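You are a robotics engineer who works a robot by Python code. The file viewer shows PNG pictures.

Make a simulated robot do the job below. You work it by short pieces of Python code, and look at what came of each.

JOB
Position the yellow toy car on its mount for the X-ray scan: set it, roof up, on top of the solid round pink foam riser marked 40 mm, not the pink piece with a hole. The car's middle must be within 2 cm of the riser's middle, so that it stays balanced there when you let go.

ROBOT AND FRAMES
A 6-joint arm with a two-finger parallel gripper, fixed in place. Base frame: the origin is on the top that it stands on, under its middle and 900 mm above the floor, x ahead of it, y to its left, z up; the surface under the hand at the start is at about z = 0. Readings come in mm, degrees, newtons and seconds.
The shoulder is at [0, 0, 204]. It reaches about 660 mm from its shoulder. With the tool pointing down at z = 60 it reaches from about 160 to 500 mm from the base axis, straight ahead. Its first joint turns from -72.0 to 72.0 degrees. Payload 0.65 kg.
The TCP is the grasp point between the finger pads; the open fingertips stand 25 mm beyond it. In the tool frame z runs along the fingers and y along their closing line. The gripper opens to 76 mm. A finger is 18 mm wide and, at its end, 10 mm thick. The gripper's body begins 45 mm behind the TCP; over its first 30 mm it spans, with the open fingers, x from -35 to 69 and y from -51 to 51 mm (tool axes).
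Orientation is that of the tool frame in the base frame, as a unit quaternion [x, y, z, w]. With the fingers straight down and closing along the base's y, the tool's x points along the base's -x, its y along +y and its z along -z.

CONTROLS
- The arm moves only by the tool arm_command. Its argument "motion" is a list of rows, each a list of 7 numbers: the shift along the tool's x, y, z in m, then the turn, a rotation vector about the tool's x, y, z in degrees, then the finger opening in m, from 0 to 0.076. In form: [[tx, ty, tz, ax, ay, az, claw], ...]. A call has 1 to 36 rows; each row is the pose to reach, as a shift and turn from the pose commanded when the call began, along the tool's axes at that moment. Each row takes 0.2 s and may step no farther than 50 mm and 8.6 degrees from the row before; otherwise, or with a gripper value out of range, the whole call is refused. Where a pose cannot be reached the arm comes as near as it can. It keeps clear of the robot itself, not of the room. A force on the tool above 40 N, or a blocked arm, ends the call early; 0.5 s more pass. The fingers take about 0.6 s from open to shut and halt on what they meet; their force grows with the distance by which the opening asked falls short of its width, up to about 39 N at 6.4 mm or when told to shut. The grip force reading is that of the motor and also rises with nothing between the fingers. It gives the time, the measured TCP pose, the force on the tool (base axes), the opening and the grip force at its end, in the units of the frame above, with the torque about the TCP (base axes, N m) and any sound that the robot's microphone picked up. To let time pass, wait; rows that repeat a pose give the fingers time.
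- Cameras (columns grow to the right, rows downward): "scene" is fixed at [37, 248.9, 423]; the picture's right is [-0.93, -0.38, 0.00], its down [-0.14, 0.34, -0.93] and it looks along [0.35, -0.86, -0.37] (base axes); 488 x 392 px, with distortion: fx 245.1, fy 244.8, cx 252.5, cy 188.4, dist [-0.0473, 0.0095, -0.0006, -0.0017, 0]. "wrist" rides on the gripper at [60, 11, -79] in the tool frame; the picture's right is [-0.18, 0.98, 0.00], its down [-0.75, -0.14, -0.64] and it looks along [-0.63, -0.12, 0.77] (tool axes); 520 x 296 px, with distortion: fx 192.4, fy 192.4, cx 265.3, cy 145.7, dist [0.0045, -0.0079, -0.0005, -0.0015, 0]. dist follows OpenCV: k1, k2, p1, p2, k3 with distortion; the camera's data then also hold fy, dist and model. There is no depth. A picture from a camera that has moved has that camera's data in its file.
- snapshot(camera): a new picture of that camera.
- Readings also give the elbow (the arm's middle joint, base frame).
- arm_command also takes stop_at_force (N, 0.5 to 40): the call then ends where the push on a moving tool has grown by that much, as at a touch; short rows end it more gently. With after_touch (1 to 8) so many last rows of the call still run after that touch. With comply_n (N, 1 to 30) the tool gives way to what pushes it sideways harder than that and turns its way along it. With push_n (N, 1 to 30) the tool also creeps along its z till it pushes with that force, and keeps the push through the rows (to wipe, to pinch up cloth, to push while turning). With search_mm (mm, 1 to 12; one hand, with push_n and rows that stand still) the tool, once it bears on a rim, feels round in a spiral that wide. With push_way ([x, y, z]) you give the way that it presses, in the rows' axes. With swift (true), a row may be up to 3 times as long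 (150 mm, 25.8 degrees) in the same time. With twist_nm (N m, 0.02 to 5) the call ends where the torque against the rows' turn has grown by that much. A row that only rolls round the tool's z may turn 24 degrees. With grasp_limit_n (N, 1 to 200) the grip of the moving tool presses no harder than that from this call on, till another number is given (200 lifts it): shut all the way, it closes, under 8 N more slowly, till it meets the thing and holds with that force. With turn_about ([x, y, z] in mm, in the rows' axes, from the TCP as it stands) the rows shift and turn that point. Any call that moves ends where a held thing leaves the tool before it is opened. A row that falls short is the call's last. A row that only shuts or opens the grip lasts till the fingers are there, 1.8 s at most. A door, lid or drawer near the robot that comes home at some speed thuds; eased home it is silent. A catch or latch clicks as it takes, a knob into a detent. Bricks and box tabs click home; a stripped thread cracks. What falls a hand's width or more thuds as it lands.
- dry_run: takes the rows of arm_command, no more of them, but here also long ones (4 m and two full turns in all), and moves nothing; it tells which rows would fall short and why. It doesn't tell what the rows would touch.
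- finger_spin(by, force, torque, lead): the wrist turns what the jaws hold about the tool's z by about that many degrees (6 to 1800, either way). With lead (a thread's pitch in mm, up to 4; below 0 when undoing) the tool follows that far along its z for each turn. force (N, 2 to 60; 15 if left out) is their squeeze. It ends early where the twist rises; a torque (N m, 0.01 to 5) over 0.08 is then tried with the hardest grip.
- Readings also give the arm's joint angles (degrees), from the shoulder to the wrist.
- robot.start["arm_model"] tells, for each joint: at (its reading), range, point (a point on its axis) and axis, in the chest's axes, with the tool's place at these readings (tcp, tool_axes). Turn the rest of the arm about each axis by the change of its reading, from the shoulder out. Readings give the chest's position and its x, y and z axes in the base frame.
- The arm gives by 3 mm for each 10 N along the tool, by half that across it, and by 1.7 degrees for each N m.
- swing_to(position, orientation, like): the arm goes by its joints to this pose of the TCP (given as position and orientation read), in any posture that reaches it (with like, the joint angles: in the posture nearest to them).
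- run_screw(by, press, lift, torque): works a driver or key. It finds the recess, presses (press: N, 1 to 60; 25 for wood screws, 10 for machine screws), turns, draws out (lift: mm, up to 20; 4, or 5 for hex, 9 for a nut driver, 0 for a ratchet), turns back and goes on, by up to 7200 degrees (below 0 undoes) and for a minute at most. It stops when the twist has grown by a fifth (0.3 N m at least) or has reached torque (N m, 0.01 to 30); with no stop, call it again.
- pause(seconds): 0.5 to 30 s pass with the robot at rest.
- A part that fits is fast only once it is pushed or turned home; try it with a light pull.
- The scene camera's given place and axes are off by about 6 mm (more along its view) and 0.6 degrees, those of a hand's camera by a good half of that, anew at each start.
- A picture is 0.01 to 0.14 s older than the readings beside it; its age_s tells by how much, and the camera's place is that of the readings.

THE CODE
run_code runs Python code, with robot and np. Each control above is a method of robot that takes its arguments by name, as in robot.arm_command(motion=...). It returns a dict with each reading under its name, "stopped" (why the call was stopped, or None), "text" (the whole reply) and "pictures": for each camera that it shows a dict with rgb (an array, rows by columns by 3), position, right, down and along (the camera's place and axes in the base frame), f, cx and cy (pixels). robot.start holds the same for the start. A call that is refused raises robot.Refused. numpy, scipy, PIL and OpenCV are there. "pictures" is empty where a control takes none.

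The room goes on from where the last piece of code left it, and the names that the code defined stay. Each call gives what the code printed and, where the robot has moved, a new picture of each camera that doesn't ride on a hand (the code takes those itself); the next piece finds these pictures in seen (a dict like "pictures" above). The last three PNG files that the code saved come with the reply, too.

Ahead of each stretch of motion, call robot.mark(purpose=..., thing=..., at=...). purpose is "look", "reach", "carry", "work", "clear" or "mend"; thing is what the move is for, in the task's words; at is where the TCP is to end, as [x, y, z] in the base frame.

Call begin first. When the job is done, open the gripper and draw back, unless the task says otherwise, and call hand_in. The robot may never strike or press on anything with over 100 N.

Request:
begin()

```text
The code runs in /workdir/runs/start0.
t: 0.0
position: [122.7, -189.6, 309.1]
orientation: [-0.001, 1.0, 0.0, 0.0]
wrist_force: [-1.2, -0.8, 0.1]
ft_torque: [0.01, 0.01, 0.01]
grip_width: 76.0
grip_force: 0.0
joint angles: [56.8, -16.5, 0.0, 66.4, 0.0, 90.0, -56.8]
elbow: [-32.6, 51.1, 393.7]
chest position: [-0.2, -0.5, 203.6]
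chest axes: [[1.0, 0.0, 0.0], [0.0, 1.0, 0.0], [0.0, 0.0, 1.0]]
at 0 s; pictures: scene
```

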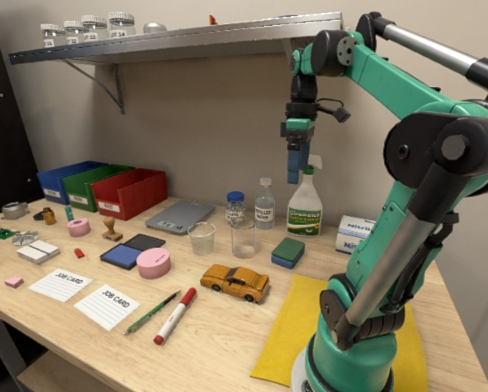

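```python
from PIL import Image
import cv2
print(robot.start.keys())
print(robot.start['arm_model'])
s=robot.snapshot(camera='scene'); w=robot.snapshot(camera='wrist')
S0=s['pictures']['scene']; W0=w['pictures']['wrist']
for p in (S0,W0): print({k:v for k,v in p.items() if k!='rgb'})
def up(p,name,k=3,box=None):
    im=Image.fromarray(np.asarray(p['rgb']).astype(np.uint8))
    if box: im=im.crop(box)
    im.resize((im.width*k,im.height*k),Image.LANCZOS).save(name)
up(S0,'s.png',3); up(W0,'w.png',3); up(S0,'s2.png',7,(110,220,290,330))
```

```text
dict_keys(['stopped', 'text', 't', 'position', 'orientation', 'wrist_force', 'ft_torque', 'grip_width', 'grip_force', 'joint angles', 'elbow', 'chest position', 'chest axes', 'pictures', 'arm_model'])
{'at': [56.85, -16.53, 0.0, 66.41, -0.02, 89.98, -56.84], 'range': [[-69.0, 69.0], [-52.0, 84.0], [0.0, 0.0], [28.0, 167.0], [-164.0, 164.0], [-115.0, 115.0], [-172.0, 172.0]], 'point': [[0.0, 0.0, -104.0], [0.0, 0.0, 0.0], [-9.3, 14.3, 57.5], [-31.1, 47.6, 191.7], [69.1, -105.8, 271.8], [123.8, -189.5, 271.8], [123.8, -189.5, 212.8]], 'axis': [[0.0, 0.0, -1.0], [0.0, 0.0, 0.0], [0.0, 0.0, 0.0], [0.0, 0.0, 0.0], [0.5469, -0.8372, 0.0], [0.8372, 0.5469, -0.0003], [-0.0001, -0.0004, -1.0]], 'slides': [False, False, False, False, False, False, False], 'tcp': [123.8, -189.6, 105.8], 'tool_axes': [[-1.0, 0.0001, 0.0001], [0.0001, 1.0, -0.0004], [-0.0001, -0.0004, -1.0]]}
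{'position': array([ 37. , 248.9, 423. ]), 'right': array([-0.9266, -0.376 ,  0.    ]), 'down': array([-0.1382,  0.3407, -0.9299]), 'along': array([ 0.3496, -0.8617, -0.3677]), 'f': 245.1, 'cx': 252.5, 'cy': 188.4, 'fy': 244.8, 'dist': array([-0.0473,  0.0095, -0.0006, -0.0017,  0.    ]), 'model': 'radial', 'age_s': 0.052}
{'position': array([  62.4, -180.3,  388.9]), 'right': array([ 0.184 ,  0.9829, -0.0012]), 'down': array([ 0.7526, -0.1401,  0.6433]), 'along': array([ 0.6323, -0.1193, -0.7655]), 'f': 192.4, 'cx': 265.3, 'cy': 145.7, 'fy': 192.4, 'dist': array([ 0.0045, -0.0079, -0.0005, -0.0015,  0.    ]), 'model': 'radial', 'age_s': 0.041}
at 0 s; pictures: s.png, w.png, s2.png
```

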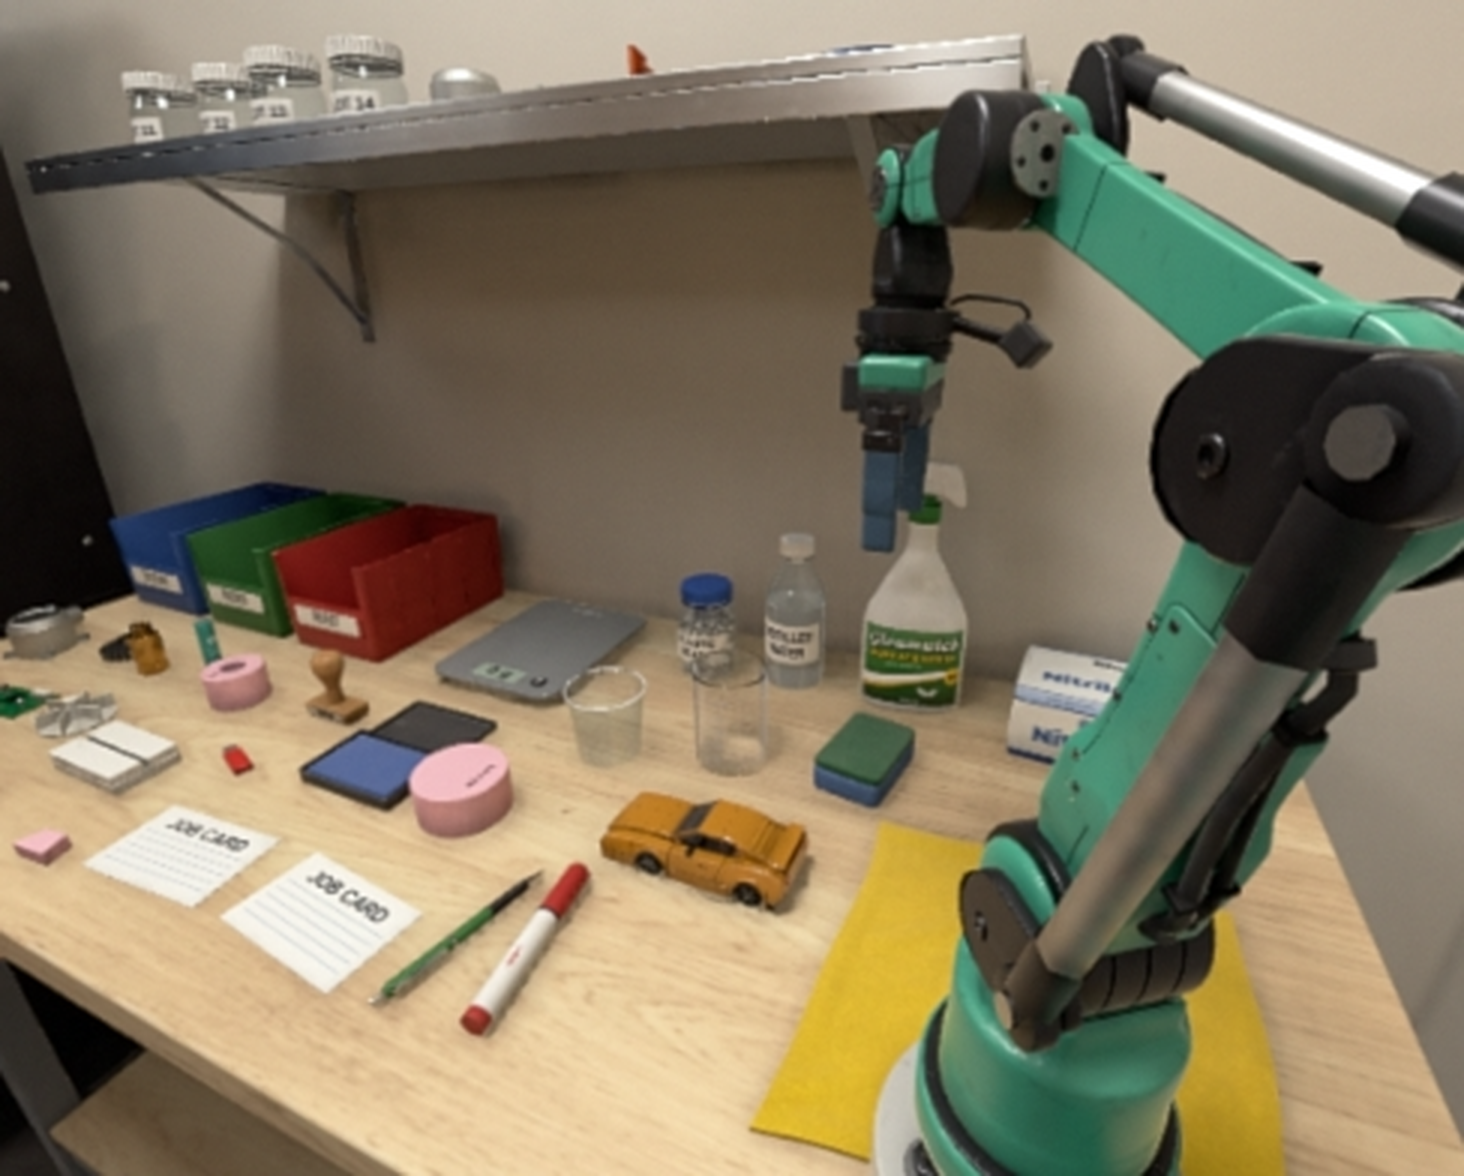

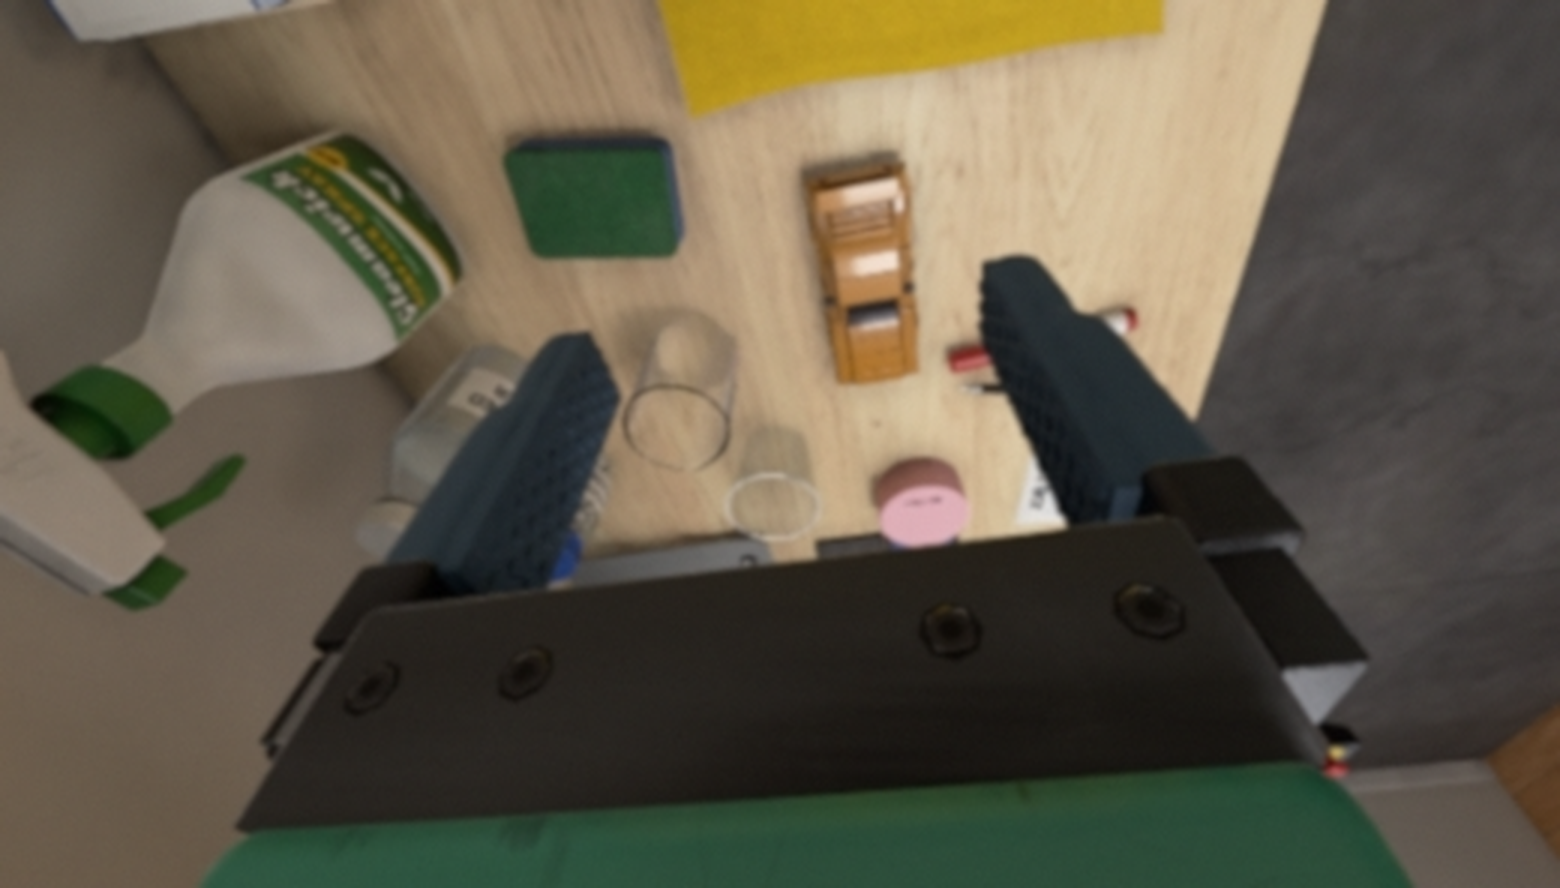

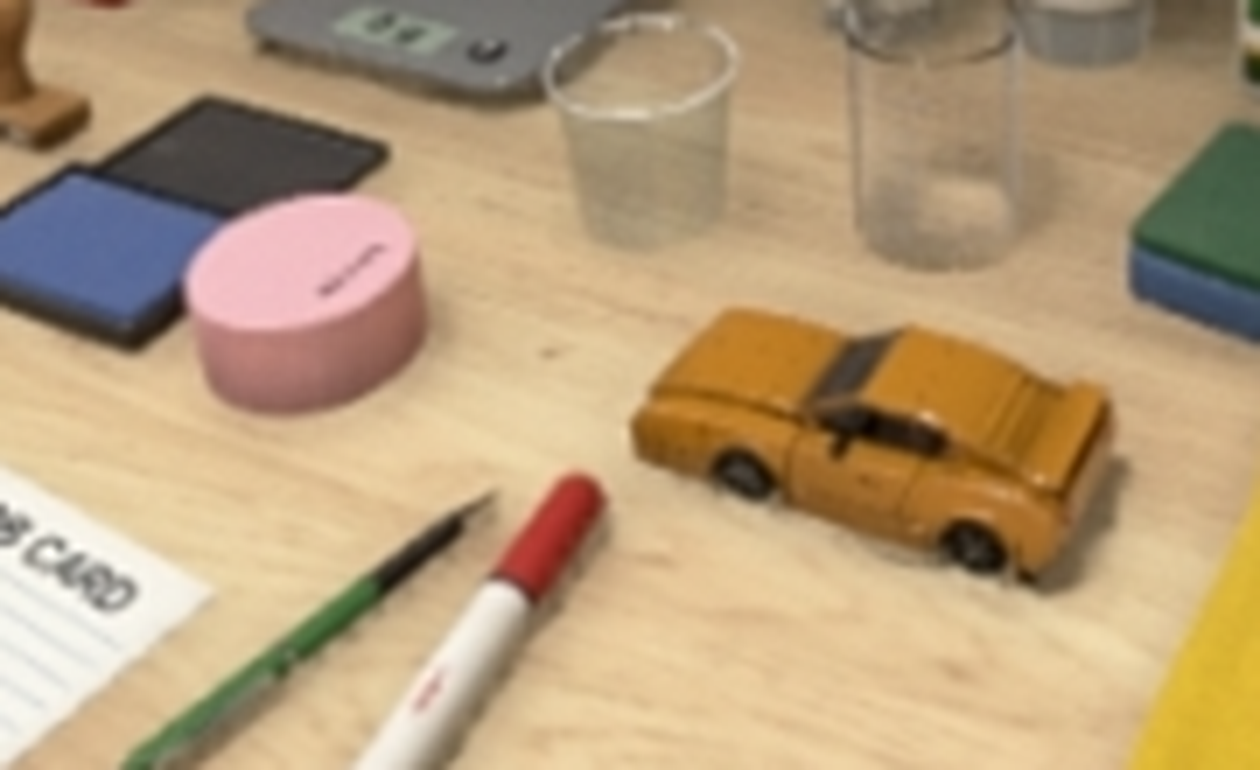

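```python
def ray(p,u,v):
    K=np.array([[p['f'],0,p['cx']],[0,p['fy'],p['cy']],[0,0,1]])
    x,y=cv2.undistortPoints(np.array([[[u,v]]],float),K,np.array(p['dist'],float))[0,0]
    d=x*np.array(p['right'])+y*np.array(p['down'])+np.array(p['along'])
    return np.array(p['position'],float),d/np.linalg.norm(d)
def onz(p,u,v,z):
    o,d=ray(p,u,v); return o+d*(z-o[2])/d[2]
def proj(p,P):
    P=np.atleast_2d(np.array(P,float))-np.array(p['position'])
    Rm=np.array([p['right'],p['down'],p['along']])
    K=np.array([[p['f'],0,p['cx']],[0,p['fy'],p['cy']],[0,0,1]])
    return cv2.projectPoints(P@Rm.T,np.zeros(3),np.zeros(3),K,np.array(p['dist'],float))[0][:,0]
def tri(*obs):
    A=np.zeros((3,3));b=np.zeros(3);rs=[ray(*o) for o in obs]
    for o,d in rs:
        M=np.eye(3)-np.outer(d,d);A+=M;b+=M@o
    X=np.linalg.solve(A,b)
    return X.round(1),[round(float(np.linalg.norm(np.cross(X-o,d))),1) for o,d in rs]
def cr(box,k): return lambda u,v:(box[0]+(u+.5)/k-.5,box[1]+(v+.5)/k-.5)
up(S0,'s2.png',14,(190,250,280,315))
up(W0,'w2.png',10,(250,40,330,135))
up(W0,'w3.png',16,(280,140,335,195))
a=cr((110,220),7)
for n,uv,z in [('fw',(745,500),0),('rw',(975,573),0),('riser top',(302,262),40),('rl',(187,285),40),('rr',(418,240),40),('rb',(285,414),0),('rtn',(275,331),40),('rtf',(330,193),40),('cup',(650,215),0),('glass',(940,225),0)]:
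    print(n,onz(S0,*a(*uv),z).round(1))
b=cr((0,0),3)
print(tri((S0,*a(302,262)),(W0,*b(925,516))))
print(tri((S0,*b(880,823)),(W0,*b(695,119))))
print(tri((S0,*b(751,1130)),(W0,*b(1163,32))))
print(tri((S0,*a(549,352)),(W0,*b(876,424))))
```

```text
fw [ 276.  -118.5   -0. ]
rw [ 194.6 -119.     0. ]
riser top [ 456.5 -121.7   40. ]
rl [484.5 -95.7  40. ]
rr [ 426.6 -148.3   40. ]
rb [444.3 -91.4   0. ]
rtn [437.9 -88.9  40. ]
rtf [ 476.9 -158.8   40. ]
cup [ 390.4 -240.     0. ]
glass [ 277.6 -278.9    0. ]
(array([ 475.3, -137.4,   25. ]), [1.6, 1.6])
(array([ 129.1, -257.8,  -15.2]), [0.1, 0.1])
(array([134.3,  17.7,  -9.2]), [0.5, 0.5])
(array([ 392.9, -170.5,  -16.5]), [0.8, 0.8])
at 0 s; pictures: s2.png, w2.png, w3.png
```

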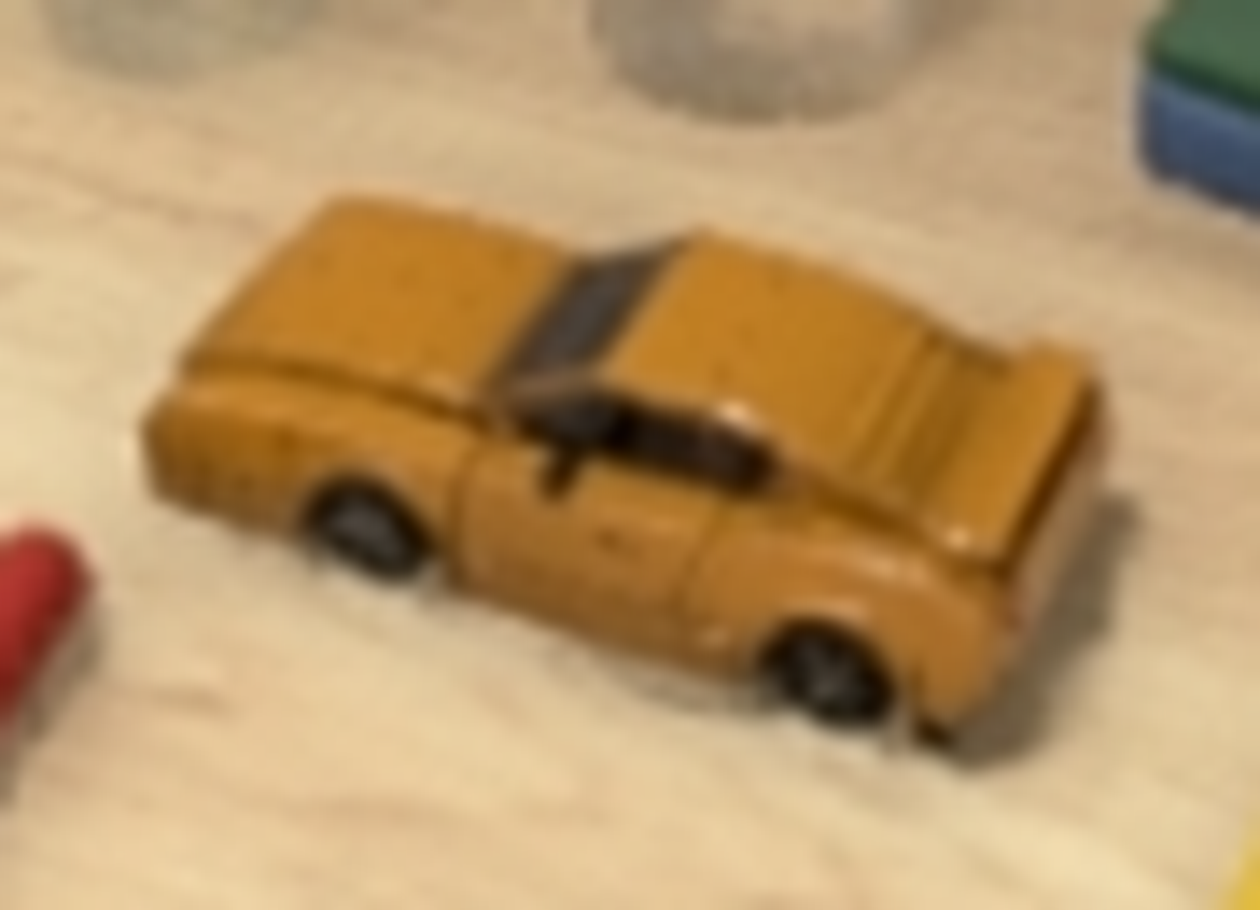

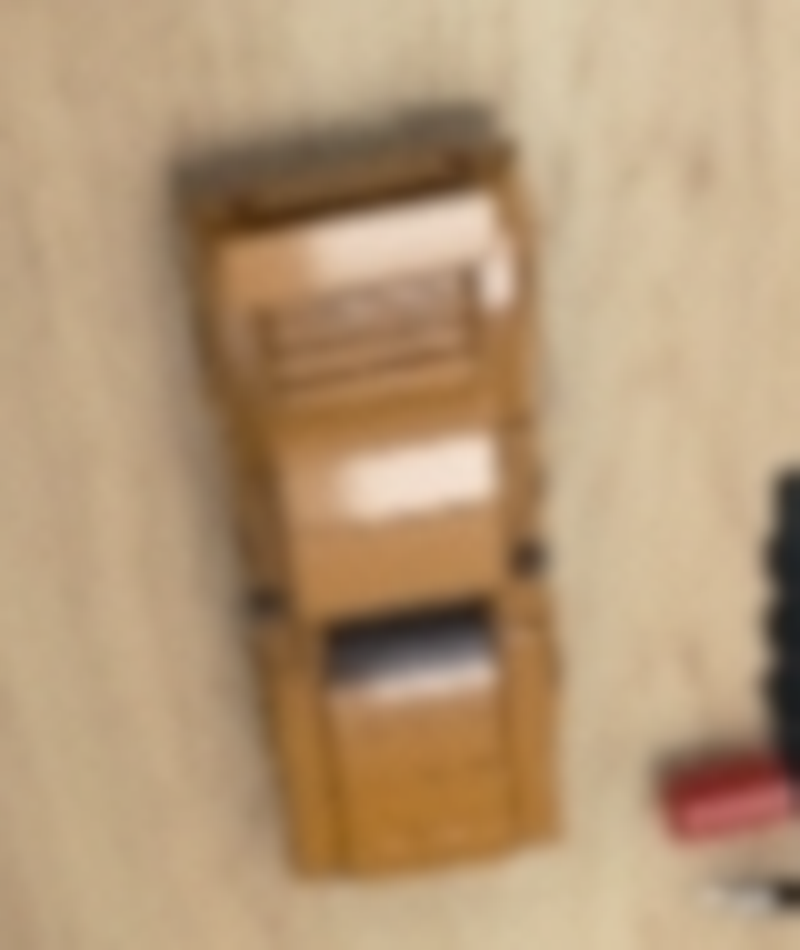

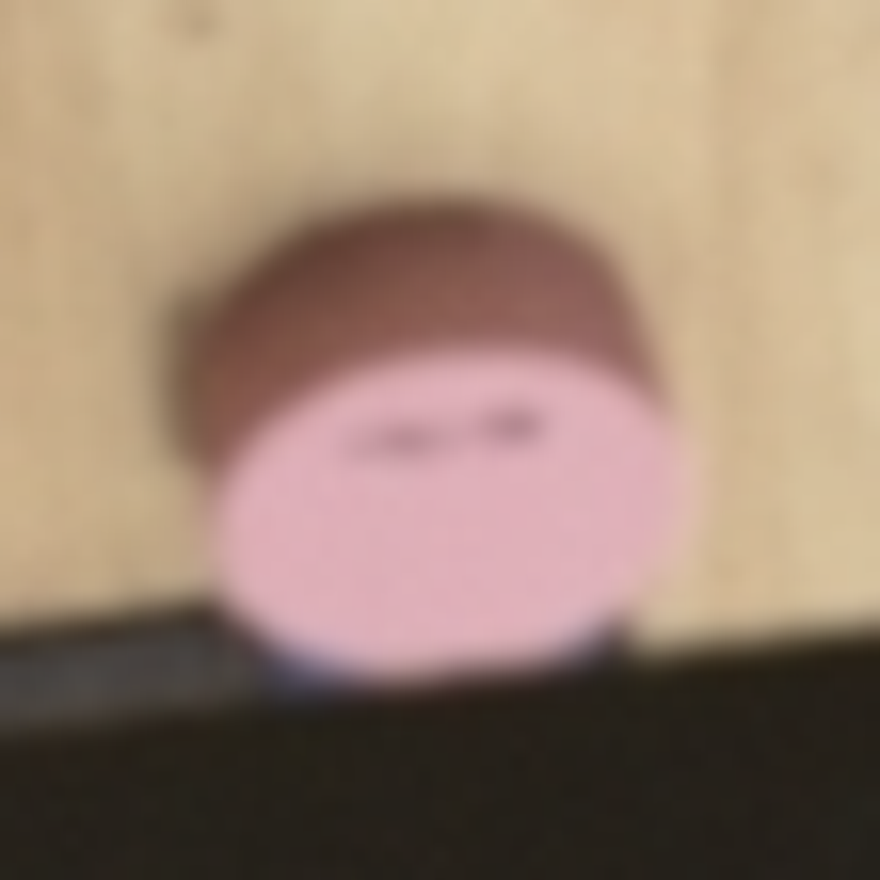

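```python
from scipy.optimize import least_squares
from scipy.spatial.transform import Rotation as R
c=cr((190,250),14); d=cr((250,40),10); e=cr((280,140),16)
def adj(p,x):
    q=dict(p); r=R.from_rotvec(np.radians(x[3:6]))
    q['position']=np.array(p['position'])+x[:3]
    for k in('right','down','along'): q[k]=r.apply(p[k])
    return q
pts=[('riser',a(302,262),e(455,515),40),('c1',b(880,823),b(695,119),1),('c2',b(751,1130),b(1163,32),1),('spot',a(549,352),e(195,18),0),
('mirL',c(556,478),d(530,557),None),('wsL',c(600,368),d(490,602),None),('wsR',c(690,238),d(328,628),None),('cap',a(585,485),d(668,805),9),('mend',b(475,1022),b(1137,320),9)]
def res(x):
    s_,w_=adj(S0,x[:6]),adj(W0,x[6:12]); r=list(x[:3]/5)+list(x[3:6]/.5)+list(x[6:9]/2.5)+list(x[9:12]/.35)
    for i,(n,u,v,z) in enumerate(pts):
        P=x[12+3*i:15+3*i]
        r+=list((proj(s_,P)[0]-u)/.6)+list((proj(w_,P)[0]-v)/.6)
        if z is not None:r.append((P[2]-z)/(1 if z!=9 else 3))
    return r
x0=np.r_[np.zeros(12),np.concatenate([tri((S0,*u),(W0,*v))[0] for n,u,v,z in pts])]
o=least_squares(res,x0);print(o.cost,o.x[:12].round(2))
for i,p in enumerate(pts):print(p[0],o.x[12+3*i:15+3*i].round(1))
S0a,W0a=adj(S0,o.x[:6]),adj(W0,o.x[6:12])
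for n,uv,z in [('RR',(188,208),18),('RL',(515,145),18),('FR',(295,882),25),('FL',(563,840),25),('mL',(530,557),30),('mR',(265,603),30),('sL',(535,400),22),('sR',(222,440),22)]:
    print(n,onz(W0a,*d(*uv),z).round(1))
for n,uv,z in [('fw',(745,500),0),('rw',(975,573),0),('cup',(650,215),0),('glass',(940,225),0)]:
    print(n,onz(S0a,*a(*uv),z).round(1))
```

```text
5.166424503476891 [ 0.04 -2.81  2.84 -0.49 -0.09 -0.13 -0.01  0.7   0.14  0.02 -0.21  0.06]
riser [ 464.6 -136.9   39.6]
c1 [ 127.6 -253.9    1.1]
c2 [133.4  13.8   1. ]
spot [ 3.833e+02 -1.688e+02 -2.000e-01]
mirL [ 246.6 -137.4   27.5]
wsL [ 245.  -147.7   43.5]
wsR [ 243.6 -179.5   46. ]
cap [ 324.4 -107.6    9.7]
mend [309.7  26.2  11.9]
RR [ 170.5 -194.    18. ]
RL [ 170.5 -134.2   18. ]
FR [ 318.  -195.1   25. ]
FL [ 317.7 -134.    25. ]
mL [ 244.8 -137.8   30. ]
mR [ 245.1 -191.4   30. ]
sL [ 216.3 -133.9   22. ]
sR [ 213.2 -194.8   22. ]
fw [ 279.5 -131.2    0. ]
rw [ 196.8 -131.3    0. ]
cup [ 396.4 -256.3    0. ]
glass [ 281.6 -295.8    0. ]
at 0 s; pictures: none, as the robot has not moved
```

```python
cur=robot.start
Rdown=R.from_quat([0,1,0,0])
def rows_to(cur,P,Rt,claw,n):
    p0=np.array(cur['position']);R0=R.from_quat(cur['orientation'])
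    dp=R0.inv().apply(np.array(P)-p0)/1000; rv=np.degrees((R0.inv()*Rt).as_rotvec())
    out=[]
    for i in range(1,n+1):
        t=i/n;s=t*t*(3-2*t)
        out.append([*map(float,dp*s),*map(float,rv*s),claw])
    return out
for P in [(465,-137,72),(465,-137,115),(470,-140,100),(242,-164,35)]:
    print(P,robot.dry_run(motion=rows_to(cur,P,Rdown,.076,1))['text'])
robot.mark(purpose='reach',thing='yellow toy car',at=[242,-164,105])
cur=robot.arm_command(motion=rows_to(cur,(242,-164,105),Rdown,.076,10))
print(cur['text'])
W1=robot.snapshot(camera='wrist')['pictures']['wrist'];S1=robot.snapshot(camera='scene')['pictures']['scene']
up(W1,'w.png',3);up(S1,'s2.png',7,(120,170,300,330))
```

```text
(465, -137, 72) every row is in reach
(465, -137, 115) every row is in reach
(470, -140, 100) every row is in reach
(242, -164, 35) every row is in reach
t: 2.5
position: [243.8, -165.4, 104.9]
orientation: [-0.001, 1.0, 0.0, 0.0]
wrist_force: [-0.3, 0.1, 0.6]
ft_torque: [0.01, 0.05, 0.01]
grip_width: 76.0
grip_force: 0.0
joint angles: [34.0, 11.9, 0.0, 130.2, 0.0, 90.0, -34.0]
elbow: [35.9, -22.5, 399.3]
joints allow a turn about the tool's z of: [200.0, -130.0]
chest position: [-0.2, -0.5, 203.6]
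chest axes: [[1.0, 0.0, 0.0], [0.0, 1.0, 0.0], [0.0, 0.0, 1.0]]
at 2 s; pictures: scene, w.png, s2.png
```

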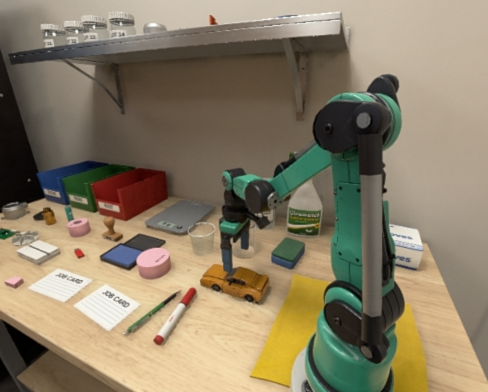

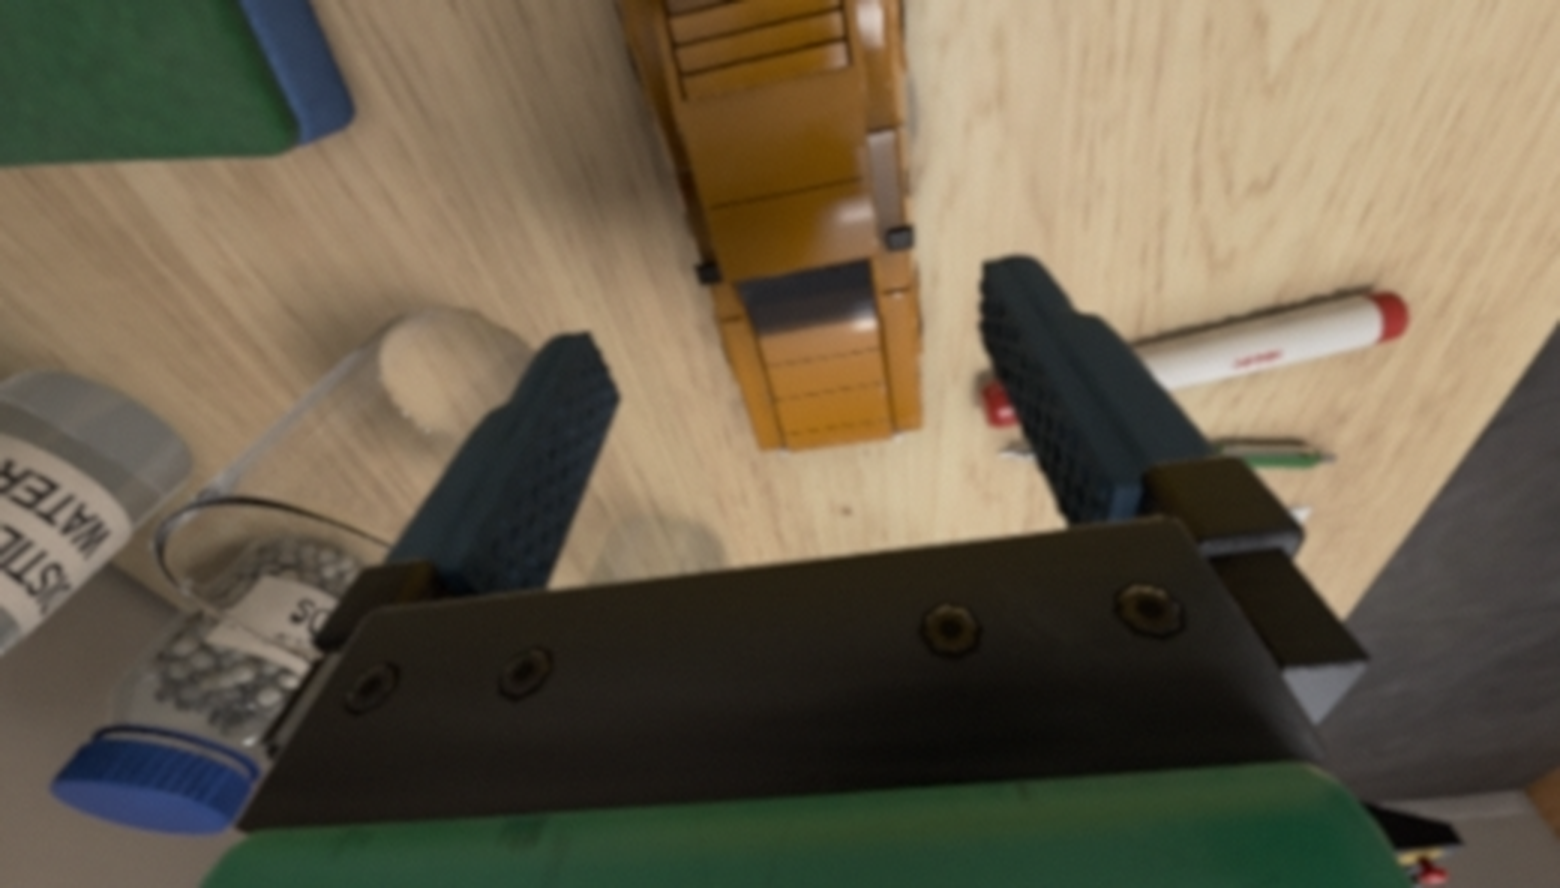

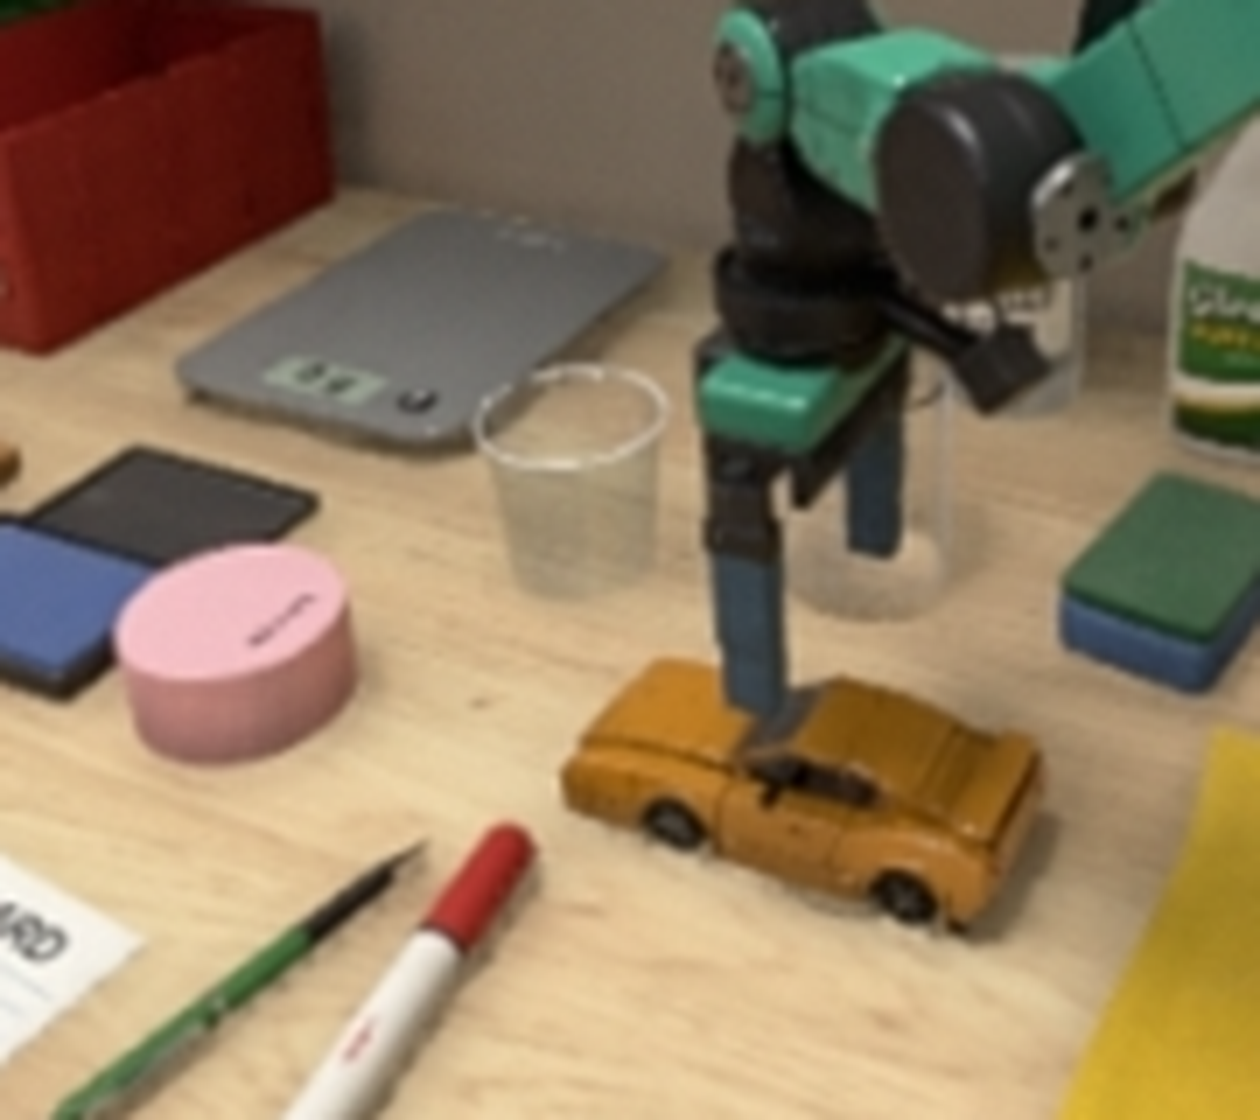

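```python
g=cr((120,170),7)
obs={ 'riser':([(0,a(302,262)),(1,e(455,515))],40),
'c1':([(0,b(880,823)),(1,b(695,119))],1),'c2':([(0,b(751,1130)),(1,b(1163,32))],1),
'spot':([(0,a(549,352)),(1,e(195,18)),(2,b(846,511))],0),
'mirL':([(0,c(560,470)),(1,d(530,557)),(2,b(899,238))],None),
'mirR':([(1,d(265,603)),(2,b(707,272))],None),
'wsL':([(0,c(600,368)),(1,d(490,602)),(2,b(870,258))],None),
'wsR':([(0,c(690,238)),(1,d(328,628)),(2,b(737,282))],None),
'FL':([(1,d(563,840)),(2,b(921,428))],None),'FR':([(1,d(295,882)),(2,b(760,450))],None),
'mend':([(0,b(477,1019)),(1,b(1130,320)),(2,b(1392,316))],None)}
names=list(obs)
def res(x):
    cams=[adj(S0,x[:6]),adj(W0,x[6:12]),adj(W1,x[6:12])]; r=list(x[:3]/5)+list(x[3:6]/.5)+list(x[6:9]/2.5)+list(x[9:12]/.35)
    for i,n in enumerate(names):
        P=x[12+3*i:15+3*i]
        for k,uv in obs[n][0]: r+=list((proj(cams[k],P)[0]-uv)/.6)
        if obs[n][1] is not None:r.append((P[2]-obs[n][1]))
    return r
x0=np.r_[np.zeros(12),np.concatenate([tri(*[([S0,W0,W1][k],*uv) for k,uv in obs[n][0]])[0] for n in names])]
o=least_squares(res,x0);print(o.cost,o.x[:12].round(2))
for i,n in enumerate(names):print(n,o.x[12+3*i:15+3*i].round(1))
S0a,W0a,W1a=adj(S0,o.x[:6]),adj(W0,o.x[6:12]),adj(W1,o.x[6:12])
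T=np.array(cur['position'])
tips=[T+[dx,dy,-25] for dy in(38,48,-38,-48) for dx in(-9,9)]
print((proj(W1a,tips)*3+1).round())
print(((proj(S0a,tips)-[120,170]+.5)*7).round())
for uv in [(983,263),(588,333),(620,398),(980,335)]:print(onz(W1a,*b(*uv),T[2]-25)-T)
for uv in [(905,130),(668,160),(912,285),(715,305),(905,20),(622,20)]:print(onz(W1a,*b(*uv),24).round(1))
for n,uv,z in [('RR',(188,208),18),('RL',(515,145),18)]:print(n,onz(W0a,*d(*uv),z).round(1))
```

```text
5.76143409379192 [-0.1  -4.72  1.8  -0.5  -0.12 -0.18  0.03  1.18 -0.49 -0.07 -0.15 -0.03]
riser [ 463.1 -137.9   39.7]
c1 [ 127.  -254.1    1.1]
c2 [133.1  12.7   1.3]
spot [ 3.817e+02 -1.692e+02 -1.000e-01]
mirL [ 245.4 -138.5   29.6]
mirR [ 245.8 -192.    28.3]
wsL [ 243.2 -147.6   44.6]
wsR [ 242.5 -180.8   46.3]
FL [ 316.5 -135.3   25.1]
FR [ 324.1 -195.8   15.6]
mend [309.1  21.9  11.3]
[[ 990.  273.]
 [ 988.  355.]
 [1046.  264.]
 [1038.  347.]
 [ 607.  339.]
 [ 639.  409.]
 [ 561.  347.]
 [ 596.  415.]]
[[780. 699.]
 [727. 685.]
 [765. 720.]
 [711. 705.]
 [881. 562.]
 [832. 550.]
 [892. 546.]
 [845. 535.]]
[-11.31602318  36.59980365 -25.        ]
[-10.98635186 -41.190662   -25.        ]
[  5.46363143 -41.01748423 -25.        ]
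[  3.99509772  36.28085013 -25.        ]
[ 221.  -134.5   24. ]
[ 216.8 -194.4   24. ]
[ 262.5 -135.3   24. ]
[ 258.1 -193.8   24. ]
[ 198.8 -133.    24. ]
[ 187.2 -194.9   24. ]
RR [ 169.9 -194.2   18. ]
RL [ 170.  -134.6   18. ]
at 2 s; pictures: none, as the robot has not moved
```

```python
robot.mark(purpose='reach',thing='yellow toy car',at=[243.5,-163.8,34])
cur=robot.arm_command(motion=rows_to(cur,(243.5,-163.8,34),Rdown,.076,7))
print(cur['text'])
if not cur['stopped'] and np.linalg.norm(cur['wrist_force'])<5:
    W2=robot.snapshot(camera='wrist')['pictures']['wrist'];up(W2,'w2.png',3)
    cur=robot.arm_command(motion=[[0,0,0,0,0,0,0.0]],grasp_limit_n=18)
    print(cur['text'])
W3=robot.snapshot(camera='wrist')['pictures']['wrist'];S3=robot.snapshot(camera='scene')['pictures']['scene']
up(W3,'w.png',3);up(S3,'s2.png',7,(120,170,300,330))
```

```text
t: 4.2
position: [242.8, -163.1, 34.9]
orientation: [-0.001, 1.0, 0.0, 0.0]
wrist_force: [0.3, -0.8, 0.2]
ft_torque: [0.01, 0.0, -0.01]
grip_width: 76.0
grip_force: 0.1
joint angles: [33.7, 29.9, 0.0, 152.1, 0.0, 90.0, -33.7]
elbow: [84.8, -55.1, 376.6]
joints allow a turn about the tool's z of: [200.0, -130.0]
chest position: [-0.2, -0.5, 203.6]
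chest axes: [[1.0, 0.0, 0.0], [0.0, 1.0, 0.0], [0.0, 0.0, 1.0]]
t: 5.5
position: [242.8, -163.0, 34.8]
orientation: [-0.001, 1.0, 0.0, 0.0]
wrist_force: [0.4, -1.1, -0.2]
mean force: [0.08, 0.15, 0.31]
ft_torque: [0.0, 0.02, 0.0]
grip_width: 64.3
grip_force: 15.3
joint angles: [33.7, 29.9, 0.0, 152.2, 0.0, 90.0, -33.7]
elbow: [84.8, -55.1, 376.6]
joints allow a turn about the tool's z of: [200.0, -130.0]
chest position: [-0.2, -0.5, 203.6]
chest axes: [[1.0, 0.0, 0.0], [0.0, 1.0, 0.0], [0.0, 0.0, 1.0]]
at 5 s; pictures: scene, w2.png, w.png, s2.png
```

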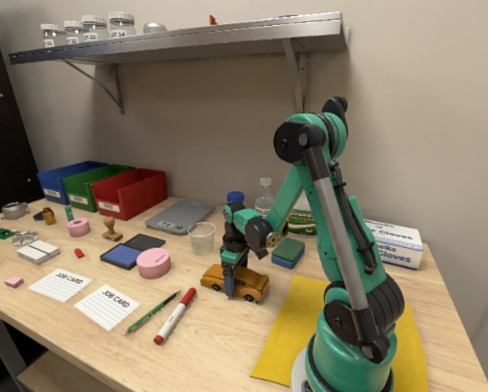

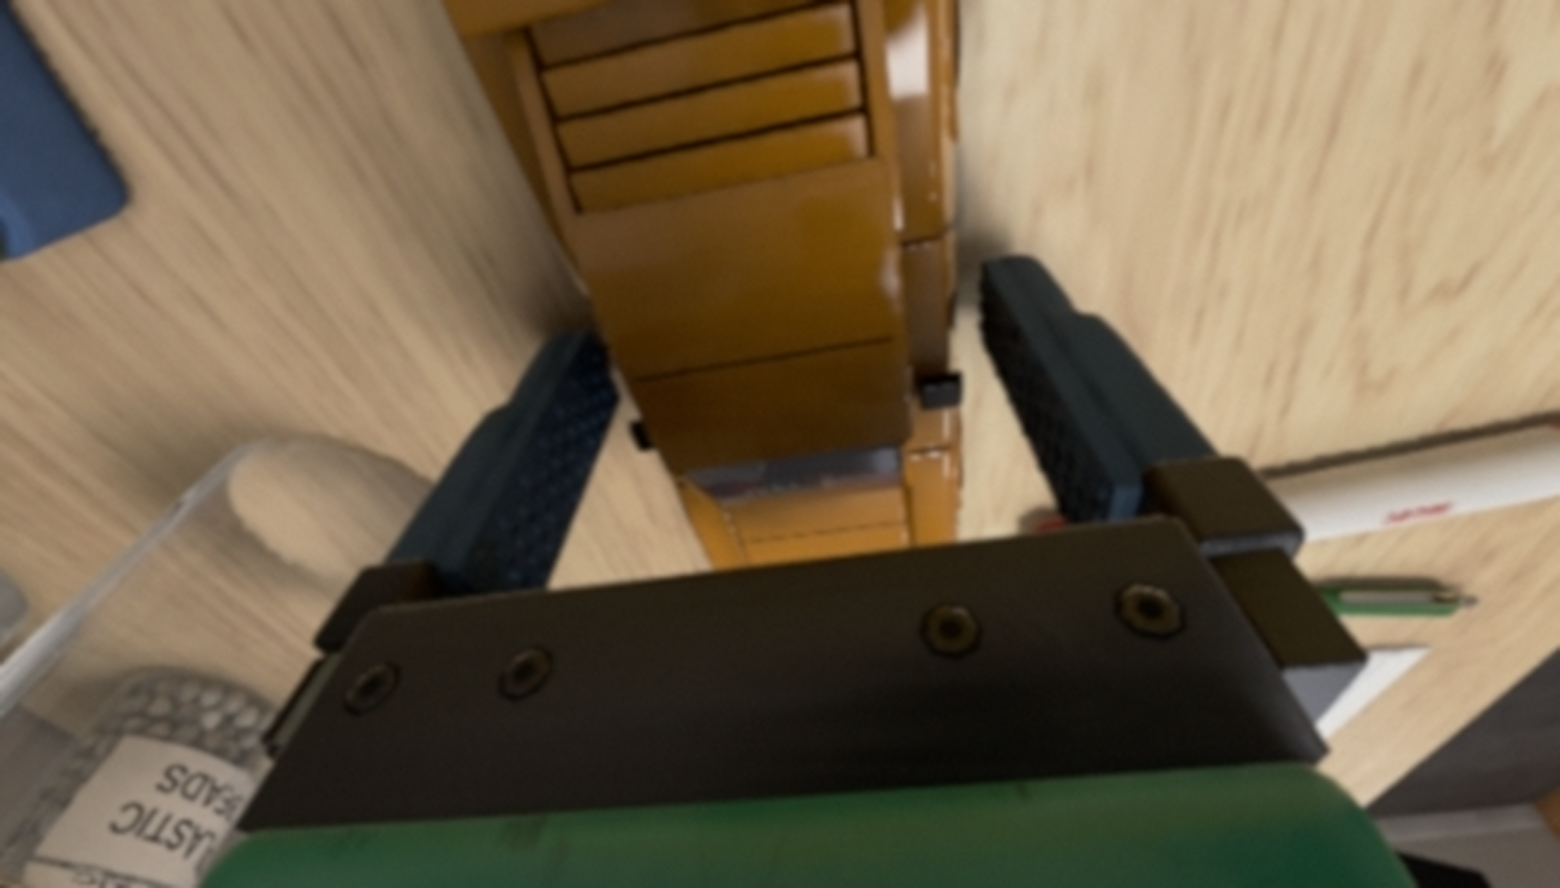

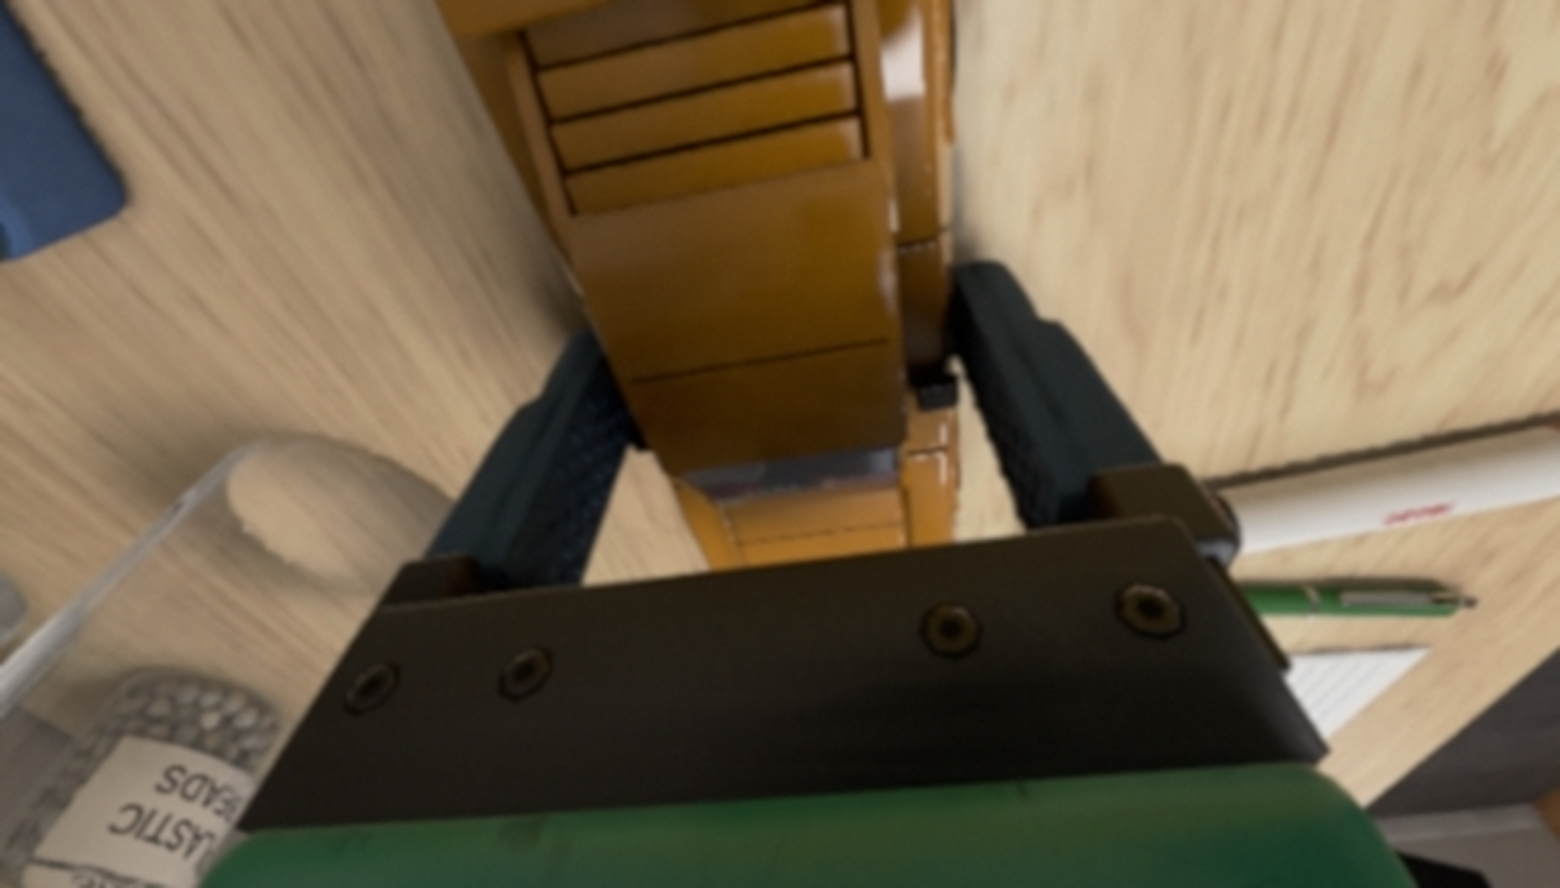

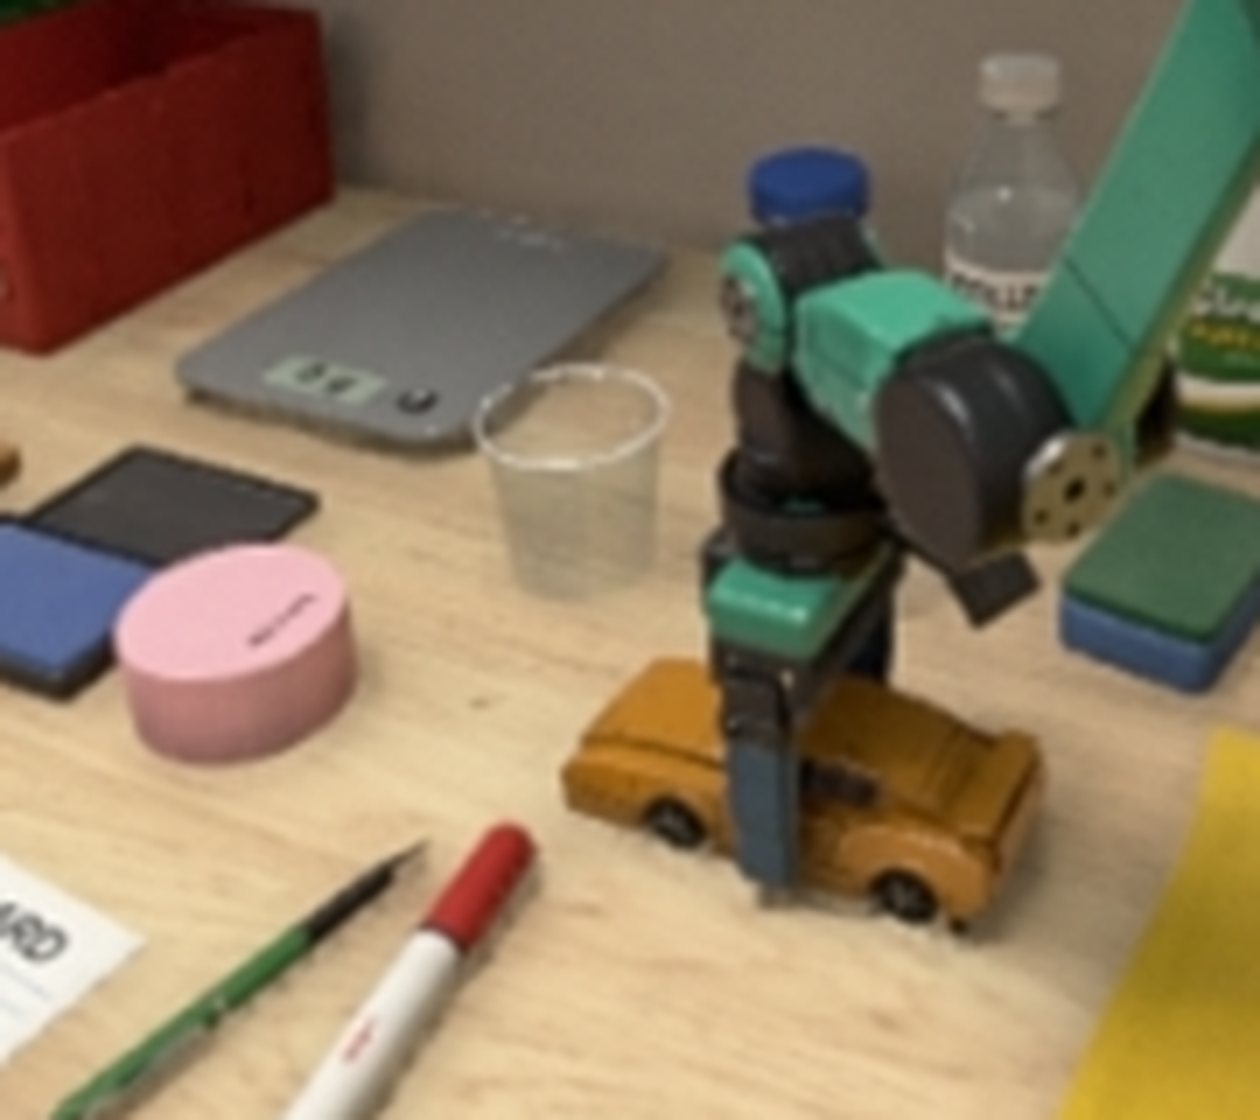

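```python
def rows_path(cur,Ps,claw):
    p0=np.array(cur['position']);R0=R.from_quat(cur['orientation'])
    return [[*map(float,R0.inv().apply(np.array(P)-p0)/1000),0,0,0,claw] for P in Ps]
p0=np.array(cur['position']);p3=np.array([465.5,-136.5,90.])
p1=p0+[0,0,105];p2=p3+[-30,0,40]
n=15;Ps=[]
for i in range(1,n+1):
    t=i/n;s=t*t*(3-2*t)
    Ps.append((1-s)**3*p0+3*s*(1-s)**2*p1+3*s*s*(1-s)*p2+s**3*p3)
print(np.round(Ps))
m=rows_path(cur,Ps,0.0)
dr=robot.dry_run(motion=m)['text'];print(dr)
if 'every row' in dr:
    robot.mark(purpose='carry',thing='yellow toy car',at=[465.5,-136.5,73])
    cur=robot.arm_command(motion=m);print(cur['text'])
W4=robot.snapshot(camera='wrist')['pictures']['wrist'];S4=robot.snapshot(camera='scene')['pictures']['scene']
up(W4,'w.png',3);up(S4,'s2.png',10,(100,195,220,295))
```

```text
[[ 243. -163.   39.]
 [ 244. -163.   49.]
 [ 249. -162.   64.]
 [ 259. -161.   80.]
 [ 275. -159.   95.]
 [ 299. -155.  107.]
 [ 328. -152.  115.]
 [ 359. -148.  118.]
 [ 389. -144.  117.]
 [ 416. -141.  114.]
 [ 437. -139.  108.]
 [ 451. -137.  101.]
 [ 460. -137.   96.]
 [ 464. -137.   92.]
 [ 466. -136.   90.]]
every row is in reach
t: 7.7
position: [360.5, -147.8, 117.1]
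orientation: [0.0, 1.0, 0.001, -0.003]
wrist_force: [0.2, 0.3, 0.8]
ft_torque: [0.02, -0.03, -0.03]
grip_width: 46.9
grip_force: 0.0
joint angles: [22.3, 33.7, 0.0, 115.7, 0.0, 90.3, -22.2]
elbow: [102.6, -43.5, 367.4]
joints allow a turn about the tool's z of: [190.0, -150.0]
chest position: [-0.2, -0.5, 203.6]
chest axes: [[1.0, 0.0, 0.0], [0.0, 1.0, 0.0], [0.0, 0.0, 1.0]]
stopped in row 9: the held thing left the tool; the commanded pose is now the measured one
at 8 s; pictures: scene, w.png, s2.png
```

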